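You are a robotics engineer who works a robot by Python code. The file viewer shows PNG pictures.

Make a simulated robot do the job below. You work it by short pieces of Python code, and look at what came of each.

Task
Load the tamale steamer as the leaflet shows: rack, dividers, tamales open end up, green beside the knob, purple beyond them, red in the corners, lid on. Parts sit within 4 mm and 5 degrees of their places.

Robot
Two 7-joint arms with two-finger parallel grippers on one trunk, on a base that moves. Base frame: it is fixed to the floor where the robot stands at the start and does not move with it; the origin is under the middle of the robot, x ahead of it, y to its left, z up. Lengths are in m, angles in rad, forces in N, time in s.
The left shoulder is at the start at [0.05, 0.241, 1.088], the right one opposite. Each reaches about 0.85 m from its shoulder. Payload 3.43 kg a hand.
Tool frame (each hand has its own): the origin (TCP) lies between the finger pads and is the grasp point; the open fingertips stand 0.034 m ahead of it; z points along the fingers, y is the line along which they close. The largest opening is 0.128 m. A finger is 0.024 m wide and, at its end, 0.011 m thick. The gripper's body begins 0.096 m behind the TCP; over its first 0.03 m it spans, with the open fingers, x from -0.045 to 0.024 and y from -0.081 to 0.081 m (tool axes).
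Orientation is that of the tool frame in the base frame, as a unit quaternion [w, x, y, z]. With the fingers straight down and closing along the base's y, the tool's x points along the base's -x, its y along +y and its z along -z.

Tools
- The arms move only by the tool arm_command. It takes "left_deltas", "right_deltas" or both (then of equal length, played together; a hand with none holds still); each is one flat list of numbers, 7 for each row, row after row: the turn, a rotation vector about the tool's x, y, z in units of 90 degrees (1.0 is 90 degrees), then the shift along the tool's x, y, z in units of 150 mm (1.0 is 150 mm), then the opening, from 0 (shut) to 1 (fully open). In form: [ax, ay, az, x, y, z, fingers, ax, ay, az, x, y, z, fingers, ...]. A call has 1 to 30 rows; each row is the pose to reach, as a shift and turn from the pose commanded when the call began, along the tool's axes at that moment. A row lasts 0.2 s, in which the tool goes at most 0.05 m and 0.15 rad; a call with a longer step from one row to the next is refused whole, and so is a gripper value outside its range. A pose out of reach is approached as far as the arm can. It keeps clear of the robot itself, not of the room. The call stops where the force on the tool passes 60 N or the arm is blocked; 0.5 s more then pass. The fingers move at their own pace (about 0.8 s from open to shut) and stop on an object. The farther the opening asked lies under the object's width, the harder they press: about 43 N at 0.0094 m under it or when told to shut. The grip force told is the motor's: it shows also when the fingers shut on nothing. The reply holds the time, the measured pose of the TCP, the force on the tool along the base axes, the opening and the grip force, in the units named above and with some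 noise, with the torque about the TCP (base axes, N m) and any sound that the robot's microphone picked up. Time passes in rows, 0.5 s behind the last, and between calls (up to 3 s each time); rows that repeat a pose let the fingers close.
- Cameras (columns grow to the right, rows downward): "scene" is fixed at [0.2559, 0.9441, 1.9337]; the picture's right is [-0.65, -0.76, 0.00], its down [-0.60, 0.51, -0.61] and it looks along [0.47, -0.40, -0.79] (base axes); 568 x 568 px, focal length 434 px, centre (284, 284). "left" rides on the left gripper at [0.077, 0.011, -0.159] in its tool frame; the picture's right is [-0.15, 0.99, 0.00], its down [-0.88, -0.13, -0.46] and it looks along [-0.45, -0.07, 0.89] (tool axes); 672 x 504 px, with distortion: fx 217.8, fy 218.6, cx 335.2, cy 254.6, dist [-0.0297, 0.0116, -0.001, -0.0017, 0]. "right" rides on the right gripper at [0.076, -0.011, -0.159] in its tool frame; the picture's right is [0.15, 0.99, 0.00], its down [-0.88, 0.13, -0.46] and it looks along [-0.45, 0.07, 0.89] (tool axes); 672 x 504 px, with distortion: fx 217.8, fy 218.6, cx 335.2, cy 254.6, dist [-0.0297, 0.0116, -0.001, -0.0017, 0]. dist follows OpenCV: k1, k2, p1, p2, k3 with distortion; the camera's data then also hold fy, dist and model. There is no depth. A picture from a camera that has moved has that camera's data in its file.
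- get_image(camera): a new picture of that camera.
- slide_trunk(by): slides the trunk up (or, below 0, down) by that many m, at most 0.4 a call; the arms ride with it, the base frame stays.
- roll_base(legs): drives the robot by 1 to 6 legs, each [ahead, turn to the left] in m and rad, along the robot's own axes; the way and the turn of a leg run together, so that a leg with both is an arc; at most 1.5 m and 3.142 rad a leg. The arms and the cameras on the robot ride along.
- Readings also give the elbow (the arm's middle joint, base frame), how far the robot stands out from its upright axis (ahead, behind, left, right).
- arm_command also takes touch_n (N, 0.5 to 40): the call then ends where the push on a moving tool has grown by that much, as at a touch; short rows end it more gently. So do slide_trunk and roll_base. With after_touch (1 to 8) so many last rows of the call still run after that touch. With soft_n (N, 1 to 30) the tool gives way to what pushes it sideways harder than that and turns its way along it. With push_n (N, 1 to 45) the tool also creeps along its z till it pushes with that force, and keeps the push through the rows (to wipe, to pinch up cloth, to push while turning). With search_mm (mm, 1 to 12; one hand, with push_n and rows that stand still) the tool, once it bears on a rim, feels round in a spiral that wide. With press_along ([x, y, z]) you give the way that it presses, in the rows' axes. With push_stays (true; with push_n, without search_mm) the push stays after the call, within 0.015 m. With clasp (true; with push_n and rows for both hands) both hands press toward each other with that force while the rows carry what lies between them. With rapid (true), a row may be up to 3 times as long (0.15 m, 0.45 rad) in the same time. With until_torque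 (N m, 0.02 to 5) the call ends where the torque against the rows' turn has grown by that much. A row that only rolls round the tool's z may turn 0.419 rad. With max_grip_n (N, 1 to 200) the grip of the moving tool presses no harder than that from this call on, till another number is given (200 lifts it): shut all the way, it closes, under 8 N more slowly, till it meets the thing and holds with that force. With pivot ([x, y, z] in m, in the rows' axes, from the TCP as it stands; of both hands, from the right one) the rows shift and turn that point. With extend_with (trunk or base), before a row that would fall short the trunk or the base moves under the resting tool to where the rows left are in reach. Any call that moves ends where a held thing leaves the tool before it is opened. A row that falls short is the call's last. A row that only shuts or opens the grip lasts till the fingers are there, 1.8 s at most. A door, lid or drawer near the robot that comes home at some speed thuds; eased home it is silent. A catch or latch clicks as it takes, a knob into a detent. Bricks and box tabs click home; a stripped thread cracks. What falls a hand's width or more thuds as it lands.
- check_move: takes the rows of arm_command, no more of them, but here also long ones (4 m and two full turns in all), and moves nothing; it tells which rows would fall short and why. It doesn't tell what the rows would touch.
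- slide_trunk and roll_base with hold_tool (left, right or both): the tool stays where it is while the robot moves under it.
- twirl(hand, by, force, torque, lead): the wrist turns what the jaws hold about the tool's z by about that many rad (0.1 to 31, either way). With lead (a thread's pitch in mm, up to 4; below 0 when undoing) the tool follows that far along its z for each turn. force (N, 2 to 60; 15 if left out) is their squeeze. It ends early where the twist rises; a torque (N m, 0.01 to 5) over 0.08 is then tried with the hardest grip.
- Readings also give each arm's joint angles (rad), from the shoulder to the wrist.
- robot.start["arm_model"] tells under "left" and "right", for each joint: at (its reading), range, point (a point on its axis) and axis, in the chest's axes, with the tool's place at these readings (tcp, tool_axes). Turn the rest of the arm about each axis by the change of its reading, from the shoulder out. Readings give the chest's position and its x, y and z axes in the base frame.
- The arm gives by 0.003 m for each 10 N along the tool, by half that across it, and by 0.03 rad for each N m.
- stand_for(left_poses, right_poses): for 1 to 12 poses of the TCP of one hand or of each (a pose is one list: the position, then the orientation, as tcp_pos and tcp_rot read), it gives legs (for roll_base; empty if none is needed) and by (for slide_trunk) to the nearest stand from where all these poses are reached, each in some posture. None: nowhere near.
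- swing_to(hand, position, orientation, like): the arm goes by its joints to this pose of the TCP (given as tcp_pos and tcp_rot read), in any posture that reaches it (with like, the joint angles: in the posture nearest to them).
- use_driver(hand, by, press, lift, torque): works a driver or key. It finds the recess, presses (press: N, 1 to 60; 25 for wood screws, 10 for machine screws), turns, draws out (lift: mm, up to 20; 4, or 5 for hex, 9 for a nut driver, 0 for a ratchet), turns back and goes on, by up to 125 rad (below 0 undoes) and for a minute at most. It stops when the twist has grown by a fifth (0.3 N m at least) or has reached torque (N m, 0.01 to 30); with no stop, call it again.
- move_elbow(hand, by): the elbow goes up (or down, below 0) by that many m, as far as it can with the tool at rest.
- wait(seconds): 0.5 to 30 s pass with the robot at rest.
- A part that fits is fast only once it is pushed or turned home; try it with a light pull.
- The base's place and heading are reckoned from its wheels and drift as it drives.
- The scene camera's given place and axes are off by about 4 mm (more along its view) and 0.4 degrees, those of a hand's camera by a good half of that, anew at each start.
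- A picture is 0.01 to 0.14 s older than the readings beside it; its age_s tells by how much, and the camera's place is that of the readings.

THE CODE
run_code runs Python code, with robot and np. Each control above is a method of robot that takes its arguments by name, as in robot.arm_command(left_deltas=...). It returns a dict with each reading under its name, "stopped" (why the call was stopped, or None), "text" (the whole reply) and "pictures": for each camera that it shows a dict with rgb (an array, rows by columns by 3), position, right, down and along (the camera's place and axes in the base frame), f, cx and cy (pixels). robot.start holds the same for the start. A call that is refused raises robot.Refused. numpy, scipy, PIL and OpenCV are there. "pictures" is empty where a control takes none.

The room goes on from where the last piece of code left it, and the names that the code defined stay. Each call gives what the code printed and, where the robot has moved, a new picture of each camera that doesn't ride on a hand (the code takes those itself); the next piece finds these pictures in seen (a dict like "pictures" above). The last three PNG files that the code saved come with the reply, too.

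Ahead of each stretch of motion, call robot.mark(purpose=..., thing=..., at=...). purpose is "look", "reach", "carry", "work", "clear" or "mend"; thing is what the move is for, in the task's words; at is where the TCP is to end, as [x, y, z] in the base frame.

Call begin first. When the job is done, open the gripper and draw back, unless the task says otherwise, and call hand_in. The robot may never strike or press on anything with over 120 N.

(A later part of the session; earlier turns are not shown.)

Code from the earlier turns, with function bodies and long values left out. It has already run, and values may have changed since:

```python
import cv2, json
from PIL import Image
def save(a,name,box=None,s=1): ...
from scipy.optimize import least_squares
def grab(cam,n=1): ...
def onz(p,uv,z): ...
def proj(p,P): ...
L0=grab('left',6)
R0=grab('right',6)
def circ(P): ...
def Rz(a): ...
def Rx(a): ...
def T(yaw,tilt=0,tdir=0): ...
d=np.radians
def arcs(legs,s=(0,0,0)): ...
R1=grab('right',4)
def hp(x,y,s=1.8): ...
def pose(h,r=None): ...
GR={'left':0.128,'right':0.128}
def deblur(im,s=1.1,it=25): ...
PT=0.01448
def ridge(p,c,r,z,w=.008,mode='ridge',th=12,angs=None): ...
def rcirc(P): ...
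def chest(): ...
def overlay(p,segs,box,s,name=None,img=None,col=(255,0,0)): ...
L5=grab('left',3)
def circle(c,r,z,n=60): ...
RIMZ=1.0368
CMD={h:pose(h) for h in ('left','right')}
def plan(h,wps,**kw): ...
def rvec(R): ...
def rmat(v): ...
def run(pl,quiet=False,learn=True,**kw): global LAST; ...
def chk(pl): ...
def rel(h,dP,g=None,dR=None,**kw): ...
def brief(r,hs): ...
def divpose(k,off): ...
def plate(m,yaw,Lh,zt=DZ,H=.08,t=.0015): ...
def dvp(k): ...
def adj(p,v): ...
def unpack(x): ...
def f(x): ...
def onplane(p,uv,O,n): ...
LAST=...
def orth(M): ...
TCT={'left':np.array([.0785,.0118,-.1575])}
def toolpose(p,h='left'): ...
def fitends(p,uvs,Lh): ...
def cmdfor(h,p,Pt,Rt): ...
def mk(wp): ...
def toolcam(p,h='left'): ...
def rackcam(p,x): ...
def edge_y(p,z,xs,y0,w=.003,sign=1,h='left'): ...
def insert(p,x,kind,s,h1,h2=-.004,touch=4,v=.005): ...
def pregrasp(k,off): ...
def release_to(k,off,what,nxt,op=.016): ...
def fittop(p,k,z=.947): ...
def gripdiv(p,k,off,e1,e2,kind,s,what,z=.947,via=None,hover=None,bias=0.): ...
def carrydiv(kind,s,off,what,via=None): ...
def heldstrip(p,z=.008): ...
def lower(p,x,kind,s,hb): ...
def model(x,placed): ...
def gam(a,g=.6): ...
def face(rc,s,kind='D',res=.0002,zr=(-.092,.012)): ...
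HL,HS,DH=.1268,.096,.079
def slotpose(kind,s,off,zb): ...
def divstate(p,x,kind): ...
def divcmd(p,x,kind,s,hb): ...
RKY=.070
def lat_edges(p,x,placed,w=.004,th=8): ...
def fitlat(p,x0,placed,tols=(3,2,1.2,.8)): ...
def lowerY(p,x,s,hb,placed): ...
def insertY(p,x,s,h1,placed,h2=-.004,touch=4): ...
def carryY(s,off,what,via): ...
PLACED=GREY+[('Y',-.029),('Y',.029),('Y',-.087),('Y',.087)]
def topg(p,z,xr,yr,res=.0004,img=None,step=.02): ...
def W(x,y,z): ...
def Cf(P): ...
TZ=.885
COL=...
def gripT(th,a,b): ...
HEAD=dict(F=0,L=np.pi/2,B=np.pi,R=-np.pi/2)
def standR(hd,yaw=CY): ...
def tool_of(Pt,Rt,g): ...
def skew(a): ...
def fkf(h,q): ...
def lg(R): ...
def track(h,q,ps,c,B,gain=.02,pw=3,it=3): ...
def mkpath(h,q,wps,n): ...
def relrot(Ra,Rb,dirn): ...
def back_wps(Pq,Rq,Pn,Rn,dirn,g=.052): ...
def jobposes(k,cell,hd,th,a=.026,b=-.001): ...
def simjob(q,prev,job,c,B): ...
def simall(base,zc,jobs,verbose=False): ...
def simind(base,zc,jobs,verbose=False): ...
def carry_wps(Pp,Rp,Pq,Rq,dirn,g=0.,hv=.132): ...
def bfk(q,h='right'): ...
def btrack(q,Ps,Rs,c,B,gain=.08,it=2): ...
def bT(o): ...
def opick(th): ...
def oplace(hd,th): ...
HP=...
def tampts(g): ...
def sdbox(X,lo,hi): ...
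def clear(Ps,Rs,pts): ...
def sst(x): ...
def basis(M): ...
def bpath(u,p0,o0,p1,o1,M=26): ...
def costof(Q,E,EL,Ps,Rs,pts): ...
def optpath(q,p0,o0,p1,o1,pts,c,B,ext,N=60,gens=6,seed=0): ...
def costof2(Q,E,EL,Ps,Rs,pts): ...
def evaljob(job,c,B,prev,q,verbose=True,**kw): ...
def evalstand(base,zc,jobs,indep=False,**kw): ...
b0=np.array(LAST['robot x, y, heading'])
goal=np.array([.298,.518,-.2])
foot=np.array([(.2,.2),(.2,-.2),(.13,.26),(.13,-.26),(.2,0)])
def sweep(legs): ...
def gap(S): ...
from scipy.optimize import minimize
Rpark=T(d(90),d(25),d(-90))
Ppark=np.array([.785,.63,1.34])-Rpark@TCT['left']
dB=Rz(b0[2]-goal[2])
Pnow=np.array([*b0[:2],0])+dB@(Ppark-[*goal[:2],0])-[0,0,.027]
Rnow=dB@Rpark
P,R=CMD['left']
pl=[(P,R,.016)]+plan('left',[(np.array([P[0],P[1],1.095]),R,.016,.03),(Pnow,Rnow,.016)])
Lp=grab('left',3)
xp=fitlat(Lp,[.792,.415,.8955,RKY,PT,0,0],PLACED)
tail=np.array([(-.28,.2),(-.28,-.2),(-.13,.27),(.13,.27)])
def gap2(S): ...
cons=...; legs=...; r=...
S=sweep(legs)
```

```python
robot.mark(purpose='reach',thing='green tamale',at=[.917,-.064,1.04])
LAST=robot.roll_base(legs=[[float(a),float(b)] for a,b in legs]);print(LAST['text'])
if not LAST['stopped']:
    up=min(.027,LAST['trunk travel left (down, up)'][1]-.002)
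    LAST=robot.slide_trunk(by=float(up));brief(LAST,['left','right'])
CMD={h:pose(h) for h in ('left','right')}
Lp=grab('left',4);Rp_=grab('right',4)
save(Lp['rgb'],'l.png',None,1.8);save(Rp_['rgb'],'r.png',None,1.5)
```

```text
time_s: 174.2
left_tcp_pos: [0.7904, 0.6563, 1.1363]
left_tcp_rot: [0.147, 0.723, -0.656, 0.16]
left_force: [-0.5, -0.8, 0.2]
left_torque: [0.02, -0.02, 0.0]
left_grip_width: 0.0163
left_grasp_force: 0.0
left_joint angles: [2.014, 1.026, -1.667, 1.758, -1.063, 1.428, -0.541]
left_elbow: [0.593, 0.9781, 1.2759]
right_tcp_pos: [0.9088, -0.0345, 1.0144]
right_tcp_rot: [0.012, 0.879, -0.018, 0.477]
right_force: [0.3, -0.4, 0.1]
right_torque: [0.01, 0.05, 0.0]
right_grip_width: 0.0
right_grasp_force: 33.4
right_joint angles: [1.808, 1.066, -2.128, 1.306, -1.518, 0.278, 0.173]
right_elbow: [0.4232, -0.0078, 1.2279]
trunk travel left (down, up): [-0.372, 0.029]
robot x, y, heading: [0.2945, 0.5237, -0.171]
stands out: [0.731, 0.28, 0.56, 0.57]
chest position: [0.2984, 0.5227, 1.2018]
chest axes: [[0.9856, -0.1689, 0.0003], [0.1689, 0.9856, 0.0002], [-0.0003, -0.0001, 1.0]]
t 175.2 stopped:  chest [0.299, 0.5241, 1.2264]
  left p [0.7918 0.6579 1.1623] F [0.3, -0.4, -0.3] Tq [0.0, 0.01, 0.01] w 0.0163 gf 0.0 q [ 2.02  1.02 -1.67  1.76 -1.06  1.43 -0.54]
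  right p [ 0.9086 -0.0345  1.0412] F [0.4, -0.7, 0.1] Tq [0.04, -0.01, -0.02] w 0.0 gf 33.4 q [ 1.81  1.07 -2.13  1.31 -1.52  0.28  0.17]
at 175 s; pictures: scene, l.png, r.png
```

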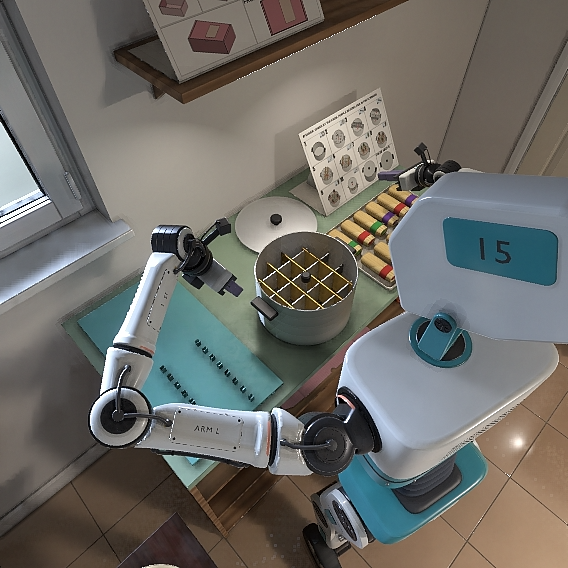

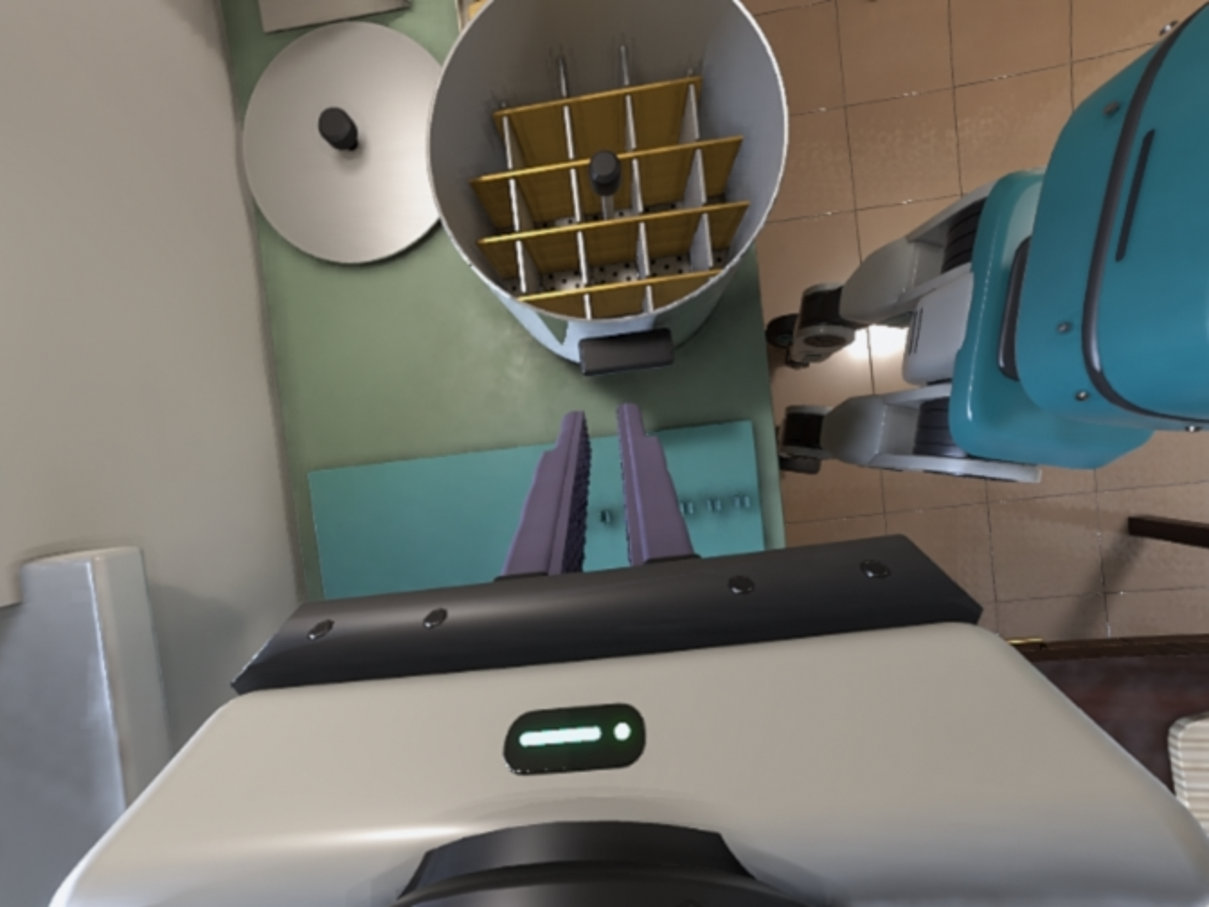

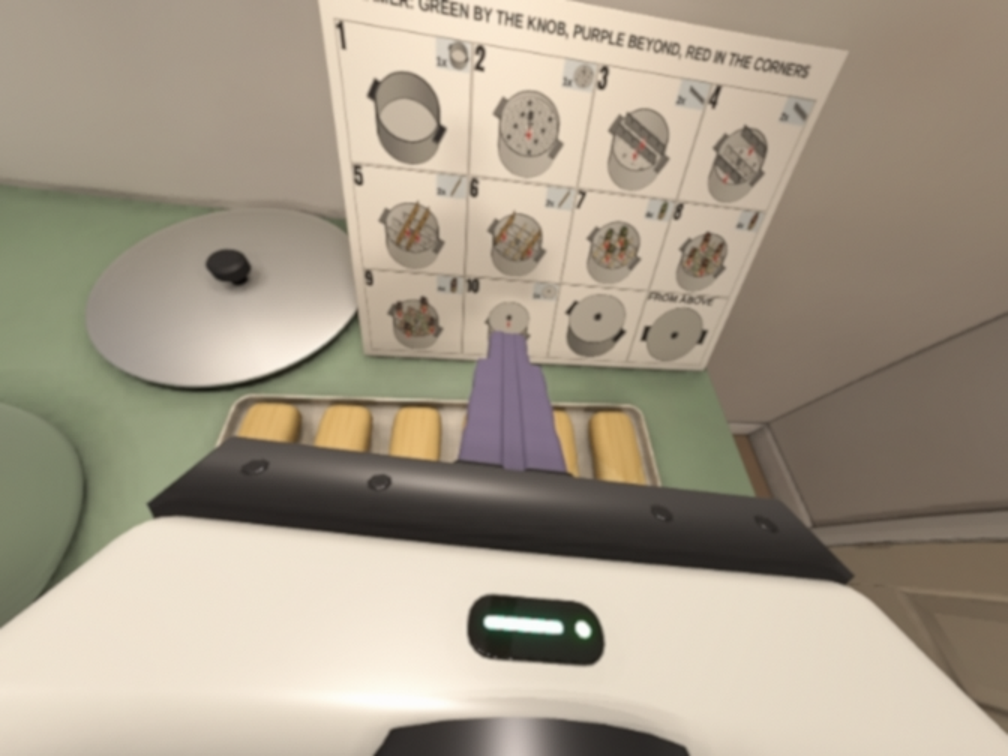

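```python
a=onz(Lp,[hp(*q) for q in [(428,150),(470,262),(600,320),(700,290),(765,215),(787,120),(760,25),(450,55)]],RIMZ);print(circ(a))
c_=circ(a)[0];rp=ridge(Lp,c_,.1377,RIMZ,w=.005);print(rcirc(onz(Lp,rp,RIMZ)))
e=onz(Lp,[hp(472,182),hp(742,138),hp(478,243),hp(747,203)],.8955+DH);print(e,np.arctan2(*(e[0]-e[1])[1::-1]),np.arctan2(*(e[2]-e[3])[1::-1]))
RKY=float(np.arctan2(*(e[0]-e[1]+e[2]-e[3])[1::-1]))
xp=fitlat(Lp,[*e.mean(0)[:2],.8955,RKY,PT,0,0],PLACED);print(xp)
overlay(Lp,model(xp[0],PLACED)+[circle(xp[0][:2],.1377,RIMZ)],(220,0,460,220),5,'a.png');
```

```text
(array([0.7903 , 0.42269]), np.float64(0.13711669112462066), np.float64(0.0008329727885395278))
(array([0.79134, 0.42362, 0.13724]), np.float64(0.00021656055433065535), 64)
[[0.91679 0.4054  0.9745 ]
 [0.66755 0.38507 0.9745 ]
 [0.91355 0.46214 0.9745 ]
 [0.665   0.44282 0.9745 ]] 0.0813605658509306 0.07757345244259808
(array([ 0.79072,  0.42095,  0.89276,  0.07359,  0.01448, -0.00343,  0.00368]), 23, 296, 0.19)
at 175 s; pictures: a.png
```

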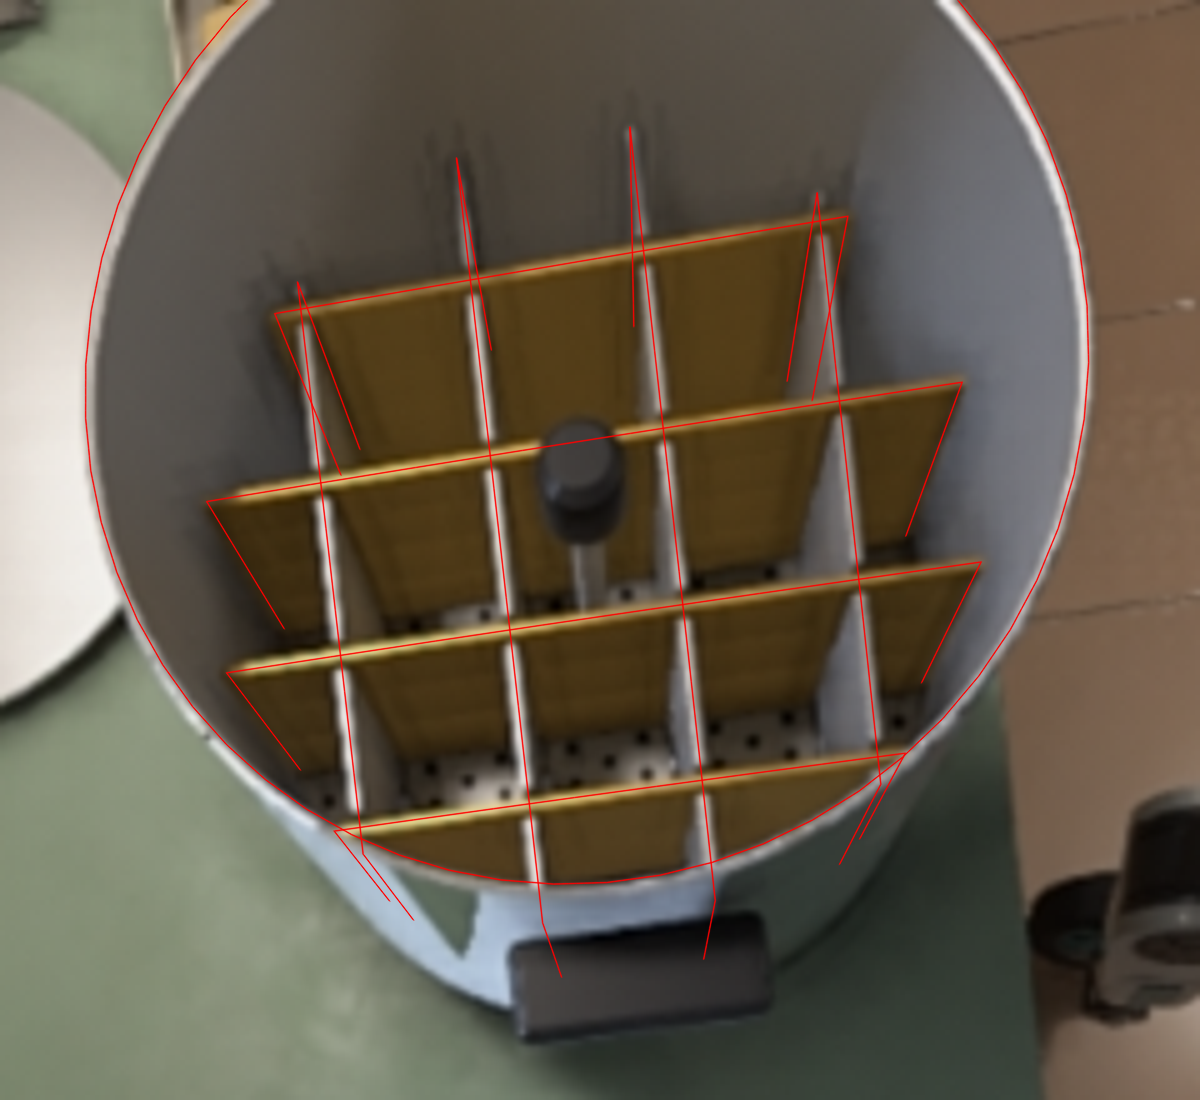

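```python
POT=np.array([.7935,.4189]);CY=.0755;RC=Rz(CY);PSI=CY;RKY=.074
def standR(hd):
    ps=HEAD[hd]+CY;x=np.array([0,0,-1.]);z=-np.array([np.cos(ps),np.sin(ps),0]);return np.c_[x,np.cross(z,x),z]
TAM={(r,c):dict(p=W((-.138,.009)[r],-.2648-.0656*c,TZ),yaw=CY) for r in (0,1) for c in range(6)}
_clear=clear
def clear(Ps,Rs,pts):
    X=Ps[...,None,:]+np.einsum('...ij,kj->...ki',Rs,pts);X=(X-[*POT,0])@RC
    return np.minimum(_clear(Ps,Rs,pts),(sdbox(X,(-.09,.16,1.12),(.09,.4,1.5))).min(-1))
def densepl(h,Ps,Rs,g0,g1,tail=None,head=None,v=.042,w=.135):
    """rows along a sampled path; the opening goes from g0 to g1 on the way"""
    n=len(Ps);wp=[(Ps[i],Rs[i],g0+(g1-g0)*float(sst((i/(n-1)-.25)/.5)),.004) for i in range(n)]
    return plan(h,(head or [])+wp+(tail or []),v=v,w=w)
OPEN=.054
Rpark=T(d(90),d(31),d(-90));Ppark=np.array([.79,.617,1.345])-Rpark@TCT['left']
job=((0,5),(0,-.058),'L',40)
Pp,Rp,Pq,Rq=jobposes(*job);LIFT=.045
pl={'right':plan('right',[(Pp+[0,0,LIFT+.04],Rp,OPEN,.035),(Pp+[0,0,LIFT],Rp,OPEN)],v=.035)}
pl['left']=plan('left',[(Ppark,Rpark,.016)],n=5)
if chk(pl):
    robot.mark(purpose='reach',thing='green tamale',at=[float(x) for x in Pp])
    run(pl)
    Rq1=grab('right',6);save(deblur(Rq1['rgb']),'r.png',(160,60,520,330),3.6)
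    Lp=grab('left',4);xp=fitlat(Lp,xp[0],PLACED);print(xp);save(Lp['rgb'],'l.png',(200,0,480,260),4)
```

```text
t 177.7 stopped:  chest [0.2989, 0.5242, 1.2264]
  right p [ 0.7006 -0.1857  0.9521] F [-0.4, 0.3, -0.5] Tq [0.0, 0.04, -0.01] w 0.0576 gf 0.0 q [ 1.43  1.5  -1.86  1.14 -0.48  0.61 -1.26]
  left p [0.8023 0.6033 1.17  ] F [0.4, -0.3, 0.2] Tq [-0.01, 0.04, 0.0] w 0.0163 gf 0.1 q [ 1.96  0.93 -1.63  1.71 -1.03  1.32 -0.52]
   err right [ 0.  -3.1  1.2] mm [ 0.07 -0.2  -0.12] deg; rows 10
   err left [-1.2 -0.9  0.4] mm [0.06 0.   0.22] deg; rows 10
(array([ 0.79144,  0.4201 ,  0.89257,  0.07288,  0.01448, -0.00409,  0.00363]), 36, 294, 0.19)
at 178 s; pictures: scene, r.png, l.png
```

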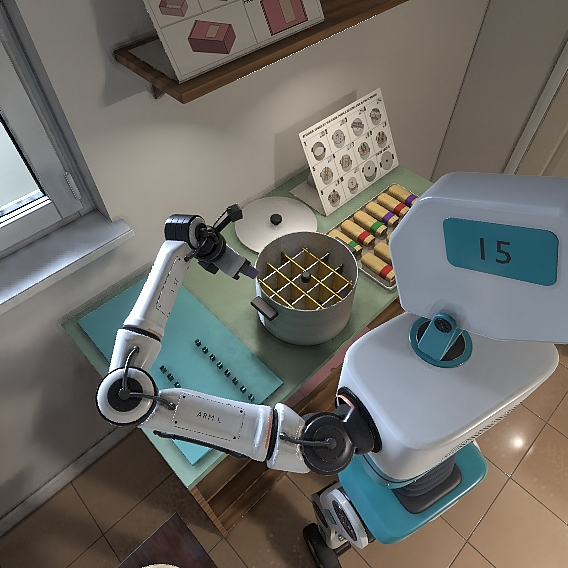

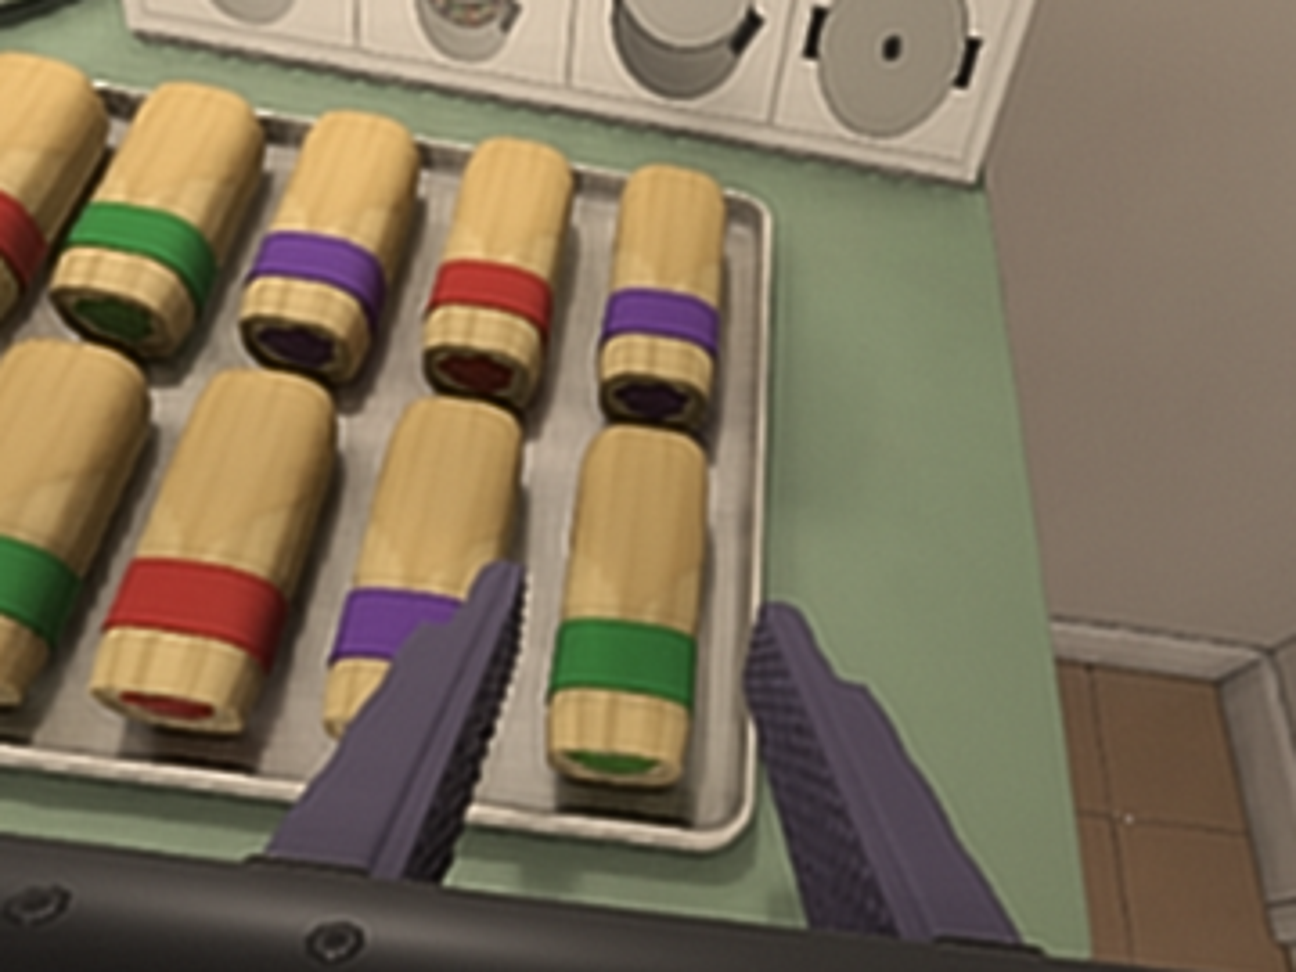

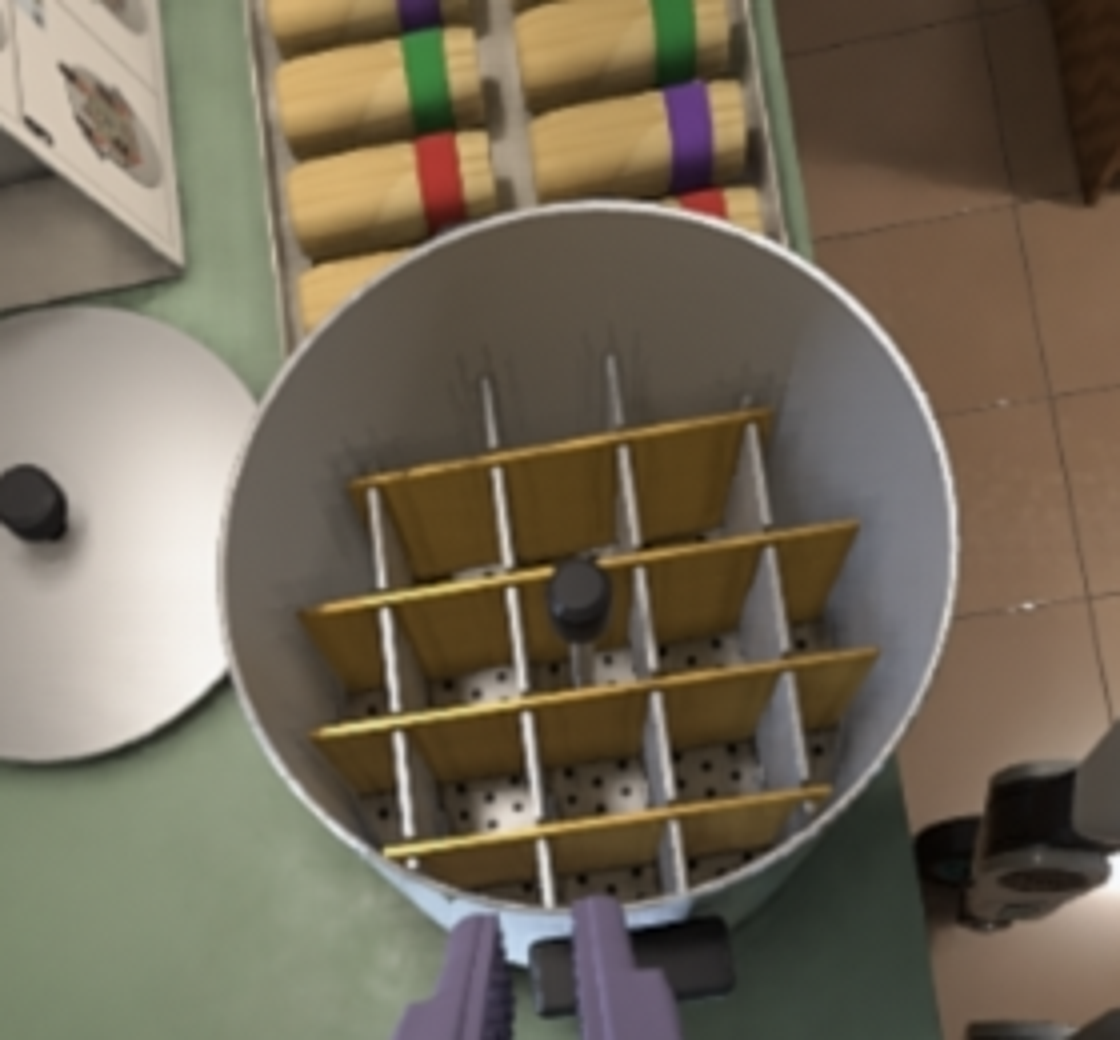

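```python
def chroma(im,col):
    im=im.astype(np.float32)+8;r,g,b=im[...,0],im[...,1],im[...,2];s=r+g+b
    return {'green':(g-r)/s,'red':(r-g)/s,'purple':(b-g)/s}[col]
THR=dict(green=.07,red=.24,purple=.0)
def ring(w,t,n,N=72):
    a=np.linspace(0,2*np.pi,N,endpoint=False);c,s=np.cos(a),np.sin(a)
    return np.c_[w/2*np.sign(c)*abs(c)**(2/n),t/2*np.sign(s)*abs(s)**(2/n)]
SH=dict(w=.045,t=.033,n=2.8,b0=.02,b1=.043)
def bandpoly(p,P,R,sh):
    rg=ring(sh['w'],sh['t'],sh['n'],240);c=R.T@(p['position']-P);tn=np.roll(rg,-1,0)-np.roll(rg,1,0);nr=np.c_[tn[:,1],-tn[:,0]]
    vis=((c[1:]-rg)*nr).sum(1)>0;i0=np.where(vis&~np.roll(vis,1))[0]
    if len(i0)==0: return None
    idx=(i0[0]+np.arange(vis.sum()))%240;a=rg[idx]
    X=np.r_[np.c_[np.full(len(a),sh['b0']),a],np.c_[np.full(len(a),sh['b1']),a[::-1]]]
    return proj(p,X@R.T+P)
def polyd(poly,pts):
    A=poly;Bv=np.roll(poly,-1,0)-poly;D=pts[:,None]-A[None];t=np.clip((D*Bv).sum(2)/np.maximum((Bv*Bv).sum(1),1e-12),0,1)
    E=D-t[...,None]*Bv;dd=np.linalg.norm(E,axis=2);j=dd.argmin(1);i=np.arange(len(pts))
    area=np.sum(A[:,0]*Bv[:,1]-A[:,1]*Bv[:,0]);sg=np.sign(Bv[j,0]*E[i,j,1]-Bv[j,1]*E[i,j,0])*np.sign(area)
    return -dd[i,j]*sg
def bandcontour(p,P,R,col,sh,img=None,m=7):
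    poly=bandpoly(p,P,R,sh);lo=np.maximum(poly.min(0).astype(int)-m,0);hi=poly.max(0).astype(int)+m+1
    im=(p['rgb'] if img is None else img)[lo[1]:hi[1],lo[0]:hi[0]]
    if min(im.shape[:2])<5: return None
    im=cv2.resize(im.astype(np.float32),None,fx=4,fy=4,interpolation=cv2.INTER_CUBIC);mk=(chroma(np.clip(im,0,255),col)>THR[col]).astype(np.uint8)
    cs=cv2.findContours(mk,cv2.RETR_EXTERNAL,cv2.CHAIN_APPROX_NONE)[0]
    if not cs: return None
    cs=[(c[:,0]+.5)/4-.5+lo for c in cs if cv2.contourArea(c)>200]
    if not cs: return None
    c=min(cs,key=lambda c:np.linalg.norm(c.mean(0)-poly.mean(0)));return c[::4]
Rd1=deblur(Rq1['rgb']);use=[(0,5),(0,3),(0,2),(1,5),(1,4),(1,3),(1,2),(1,1)]
cont={k:bandcontour(Rq1,TAM[k]['p'],RC,COL[k],SH,Rd1) for k in use}
def tp(v,k): return W(v[0]+v[1]*k[0],v[2]-v[3]*(k[1]-5),v[4])
def shp(v): return dict(w=v[5],t=v[6],n=v[7],b0=.02,b1=v[8])
def f(v): return np.concatenate([polyd(bandpoly(Rq1,tp(v,k),RC,shp(v)),cont[k]) for k in use]+[[(v[3]-.0656)/1e-5]])
s=least_squares(f,[-.138,.147,-.593,.0656,.883,.045,.033,2.8,.043],loss='soft_l1',f_scale=.3,x_scale=[1e-3]*7+[.2,1e-3],diff_step=None,jac='3-point');v=s.x;print(v,np.median(abs(s.fun)))
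def drawb(p,items,box,sc,img=None,sh=None,name='a.png',extra=[]):
    im=overlay(p,extra,box,sc,img=img)
    for P,R in items:
        b=bandpoly(p,P,R,sh or SH)
        if b is not None: cv2.polylines(im,[np.int32((b-box[:2]+.5)*sc*16)],True,(255,255,255),1,cv2.LINE_AA,4)
    if name: Image.fromarray(im).save(name)
    return im
rg=ring(v[5]*.92,v[6]*.92,v[7],40);rg=np.r_[rg,rg[:1]]
drawb(Rq1,[(tp(v,k),RC) for k in use],(160,70,390,300),5.5,Rd1,shp(v),extra=[tp(v,k)+np.c_[np.full(41,x),rg]@RC.T for k in use for x in (0,.122)]);
```

```text
[-0.13722  0.1431  -0.5972   0.0656   0.88639  0.04478  0.03034  3.15613  0.04249] 0.24177775321057363
at 178 s; pictures: a.png
```

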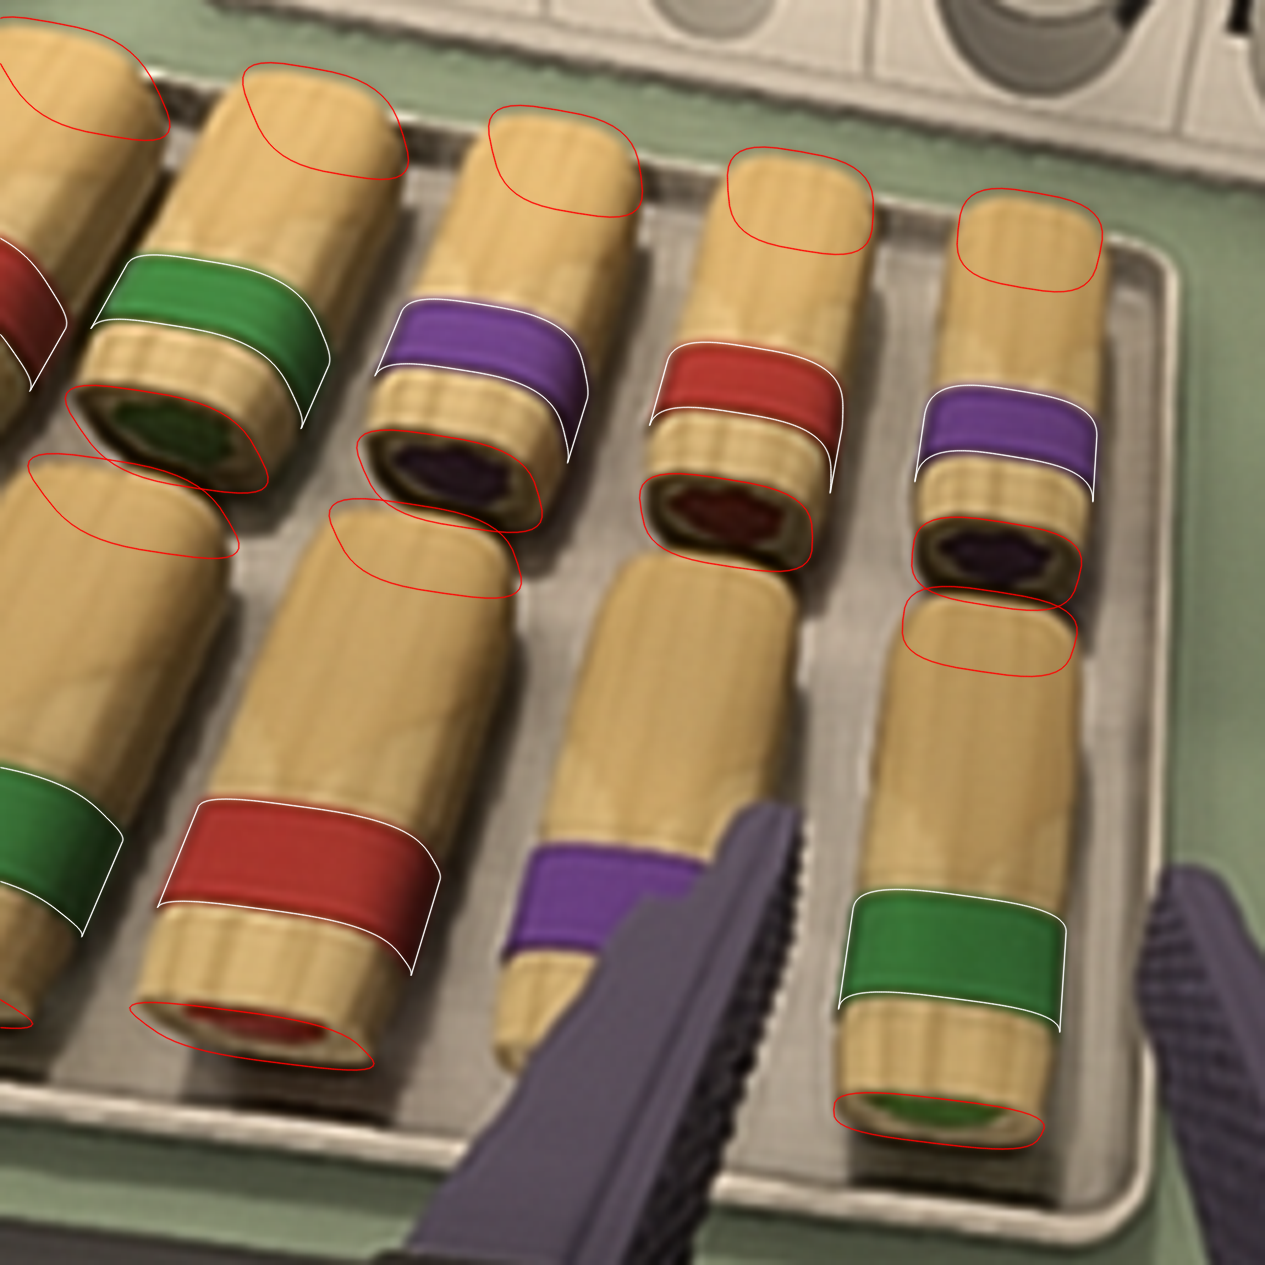

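```python
SH=dict(w=.0448,t=.031,n=3.1,b0=.02,b1=.0425)
def fitarray(p,keys,Pot,yaw,pitch=None,z=None):
    Rr=Rz(yaw);tp=lambda v,k:np.array([*Pot,0])+Rr@[v[0]+v[1]*k[0],v[2]-v[3]*k[1],v[4]]
    v0=np.array([-.137,.145,-.266,.0656,.884]);ct={k:bandcontour(p,tp(v0,k),Rr,COL[k],SH) for k in keys}
    f=lambda v:np.concatenate([polyd(bandpoly(p,tp(v,k),Rr,SH),ct[k]) for k in keys]+[[(v[4]-z)/1e-5]])
    s=least_squares(f,v0,loss='soft_l1',f_scale=.3,x_scale=1e-3);return s.x,round(float(np.median(abs(s.fun))),2)
for z in (.878,.882,.886):
    print(z,'L5',fitarray(L5,[(0,0),(1,0),(1,1),(1,2)],(.792,.4144),.07,z=z))
    print(z,'Lp',fitarray(Lp,[(0,1),(0,2),(1,1),(1,2)],(.7914,.4201),.073,z=z))
    print(z,'Li',fitarray(R1,[(0,0),(0,1),(0,2),(0,3),(0,4),(1,2),(1,3),(1,4)],(.7895,.416),.067,z=z))
    print(z,'Rq',fitarray(Rq1,use,POT,CY,z=z))
```

```text
0.878 L5 (array([-0.13218,  0.14524, -0.26816,  0.06724,  0.878  ]), 0.17)
0.878 Lp (array([-0.13161,  0.14434, -0.26368,  0.06907,  0.878  ]), 0.3)
0.878 Li (array([-0.13581,  0.14538, -0.26753,  0.06728,  0.878  ]), 0.39)
0.878 Rq (array([-0.13309,  0.14872, -0.25787,  0.06797,  0.878  ]), 0.3)
0.882 L5 (array([-0.13237,  0.14379, -0.26579,  0.06666,  0.882  ]), 0.23)
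0.882 Lp (array([-0.13059,  0.14303, -0.25869,  0.06919,  0.882  ]), 0.31)
0.882 Li (array([-0.13565,  0.14423, -0.2662 ,  0.06677,  0.882  ]), 0.4)
0.882 Rq (array([-0.13509,  0.14598, -0.26315,  0.06685,  0.882  ]), 0.28)
0.886 L5 (array([-0.13257,  0.14235, -0.26342,  0.06605,  0.886  ]), 0.24)
0.886 Lp (array([-0.12958,  0.14174, -0.25339,  0.06946,  0.886  ]), 0.33)
0.886 Li (array([-0.13549,  0.14309, -0.26491,  0.06623,  0.886  ]), 0.41)
0.886 Rq (array([-0.13711,  0.1432 , -0.26851,  0.06575,  0.886  ]), 0.35)
at 178 s; pictures: none, as the robot has not moved
```

```python
TZ=.884;TL_=.12
TAM={(r,c):dict(p=W((-.1355,.0085)[r],-.2655-.0664*c,TZ),yaw=CY) for r in (0,1) for c in range(6)}
def fitone(p,k,show=True):
    img=deblur(p['rgb'],it=15);P0=TAM[k]['p'];ct=bandcontour(p,P0,RC,COL[k],SH,img,m=10)
    f=lambda v:np.r_[polyd(bandpoly(p,np.array([v[0],v[1],TZ]),Rz(v[2]),SH),ct),(v[2]-CY)/.01]
    s=least_squares(f,[P0[0],P0[1],CY],loss='soft_l1',f_scale=.3,x_scale=1e-3);P=np.array([s.x[0],s.x[1],TZ])
    print('tamale',k,'off',np.round((P-P0)@RC*1000,1),'yaw',round(s.x[2]-CY,4),'res',round(float(np.median(abs(s.fun))),2),len(ct))
    if show:
        rg=ring(.0412,.028,3.1,40);rg=np.r_[rg,rg[:1]]
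        drawb(p,[(P,Rz(s.x[2]))],(250,130,430,310),4,img,name='r.png',extra=[P+np.c_[np.full(41,x),rg*sc]@Rz(s.x[2]).T for x,sc in ((0,1),(TL_,.9))])
    return P,s.x[2],float(np.median(abs(s.fun)))
def grasp(p,job,a=.026,b=-.001,show=True):
    global GT
    k,cell,hd,th=job;P,yw,res=fitone(p,k,show);assert res<.7 and np.linalg.norm(P-TAM[k]['p'])<.012
    yw=CY+.5*(yw-CY);GT=gripT(d(th),a,b);Pp,Rp=tool_of(P,Rz(yw),GT);Pc,Rc=cmdfor('right',p,Pp,Rp)
    pl=plan('right',[(Pc+[0,0,.03],Rc,OPEN,.006),(Pc,Rc,OPEN)],v=.016)+[(Pc,Rc,0.)]
    run({'right':pl},learn=False,max_grip_n=25)
grasp(Rq1,job)
Rq2=grab('right',4);save(deblur(Rq2['rgb']),'a.png',(230,110,450,320),5)
```

```text
tamale (0, 5) off [-1.1  0.4  0. ] yaw -0.0014 res 0.12 112
t 180.2 stopped:  chest [0.2989, 0.5241, 1.2264]
  right p [ 0.7035 -0.1847  0.9039] F [-1.0, -0.1, 0.6] Tq [0.0, 0.02, -0.03] w 0.0453 gf 25.0 q [ 1.26  1.41 -1.85  1.04 -0.22  0.59 -1.48]
   err right [ 0.7 -0.6  0.4] mm [-0.31 -0.09  0.29] deg; rows 6
at 180 s; pictures: scene, r.png, a.png
```

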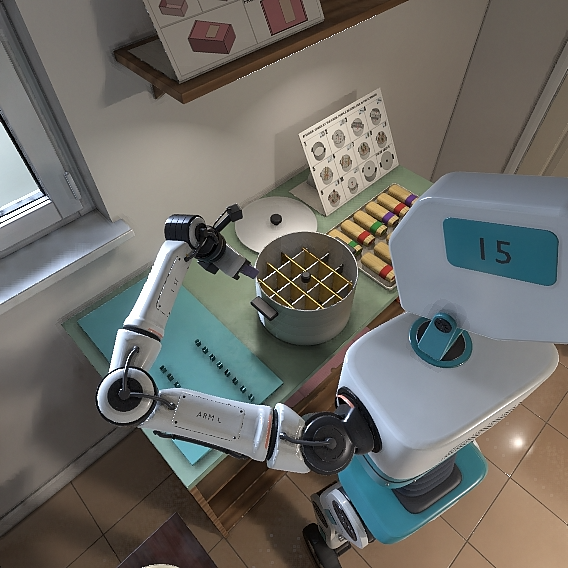

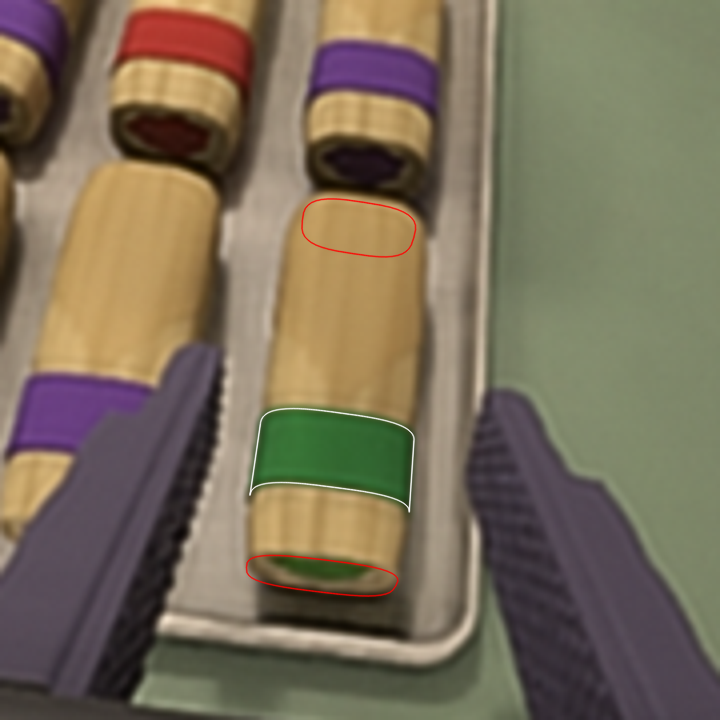

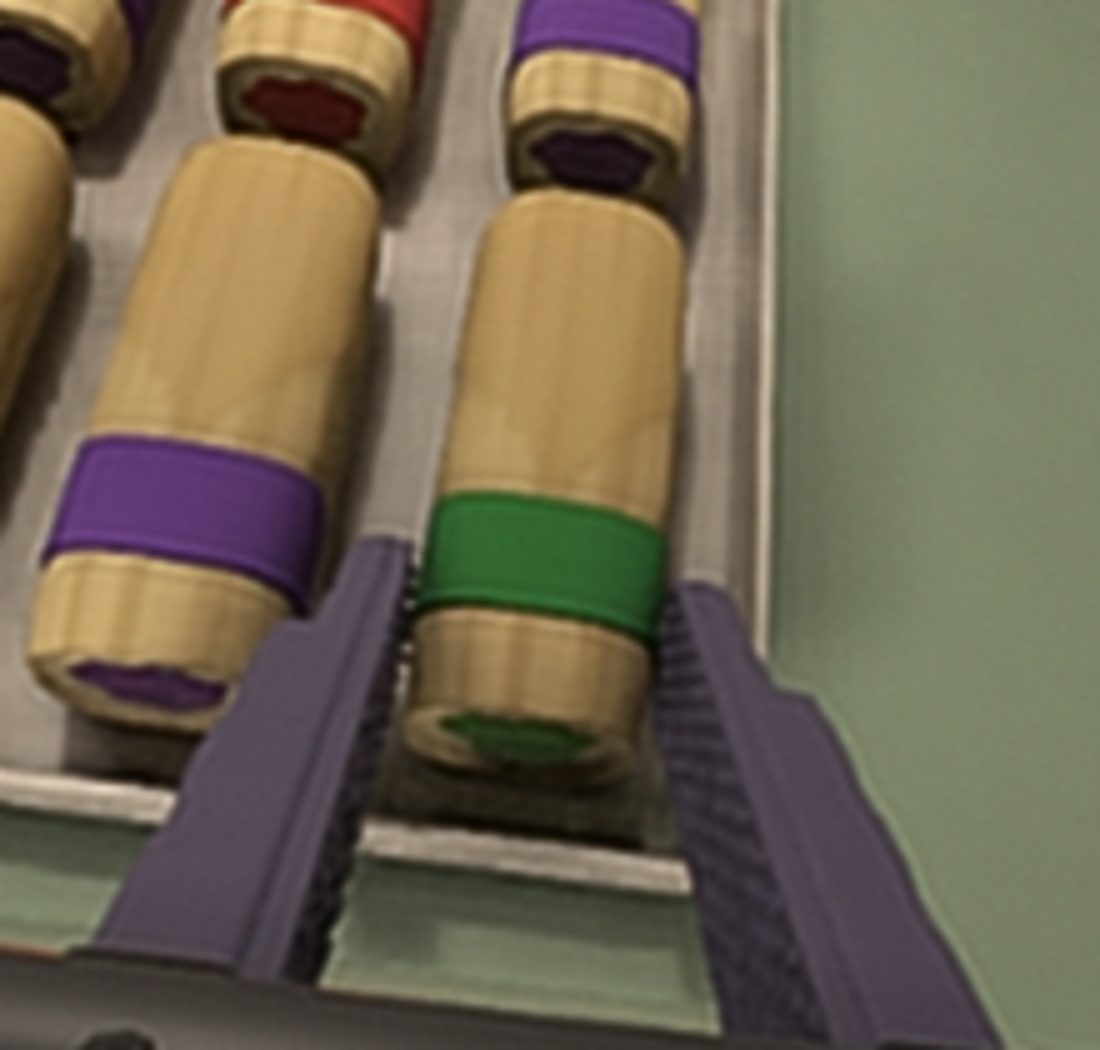

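```python
def qnow(): return np.array(LAST['right_joint angles'])
def bestpath(q,p0,o0,p1,o1,pts,ext,tries=3):
    c,B=chest();rs=[optpath(q,p0,o0,p1,o1,pts,c,B,ext,N=70,gens=8,seed=s) for s in range(tries)]
    return sorted(rs,key=lambda r:r[0])
RZ=.8945
def carry(job,dcell=(0,0),hov=.13,go=True,lift=.04):
    k,cell,hd,th=job;h2='F' if hd=='N' else hd;P,R=CMD['right']
    Pq,Rq=tool_of(W(cell[0]+dcell[0],cell[1]+dcell[1],RZ+TL_),standR(h2),GT);Pq=Pq+ROFF.get(h2,0)
    c,B=chest();q=btrack(qnow(),np.linspace(P,P+[0,0,lift],3)[None],np.tile(R,(1,3,1,1)),c,B)[0][0,-1]
    for r in bestpath(q,P+[0,0,lift],opick(th),Pq+[0,0,hov],oplace(hd,th),np.r_[HP,tampts(GT)],np.array([0,0,-hov])):
        print('path cost %.2f margin %.2f clear %.3f'%(r[0],r[3],r[4]),np.round(r[2][-5],1))
        pl=densepl('right',r[6],r[7],0,0)
        if chk({'right':pl+[(Pq,Rq,0)]}):
            if go:
                robot.mark(purpose='carry',thing=COL[k]+' tamale',at=[float(x) for x in Pq])
                run({'right':pl})
            return True
    return False
ROFF={}
if carry(job):
    Rq3=grab('right',5);Lp=grab('left',3)
    save(deblur(Rq3['rgb']),'r.png',(140,0,540,310),3.2);save(Lp['rgb'],'l.png',(200,0,480,260),4)
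```

```text
path cost 1.07 margin 0.51 clear 0.015 [ 1.8  0.6 -1.6  1.2 -0.8  1.4  1.9]
t 184.5 stopped:  chest [0.2996, 0.5247, 1.228]
  right p [0.7995 0.3412 1.1417] F [0.4, 0.5, -1.2] Tq [-0.04, -0.01, 0.0] w 0.0452 gf 25.4 q [ 2.01  0.56 -2.02  1.24 -0.48  1.31  1.79]
   err right [ 0.1  0.9 -2.8] mm [ 0.04  0.19 -0.12] deg; rows 19
at 184 s; pictures: scene, r.png, l.png
```

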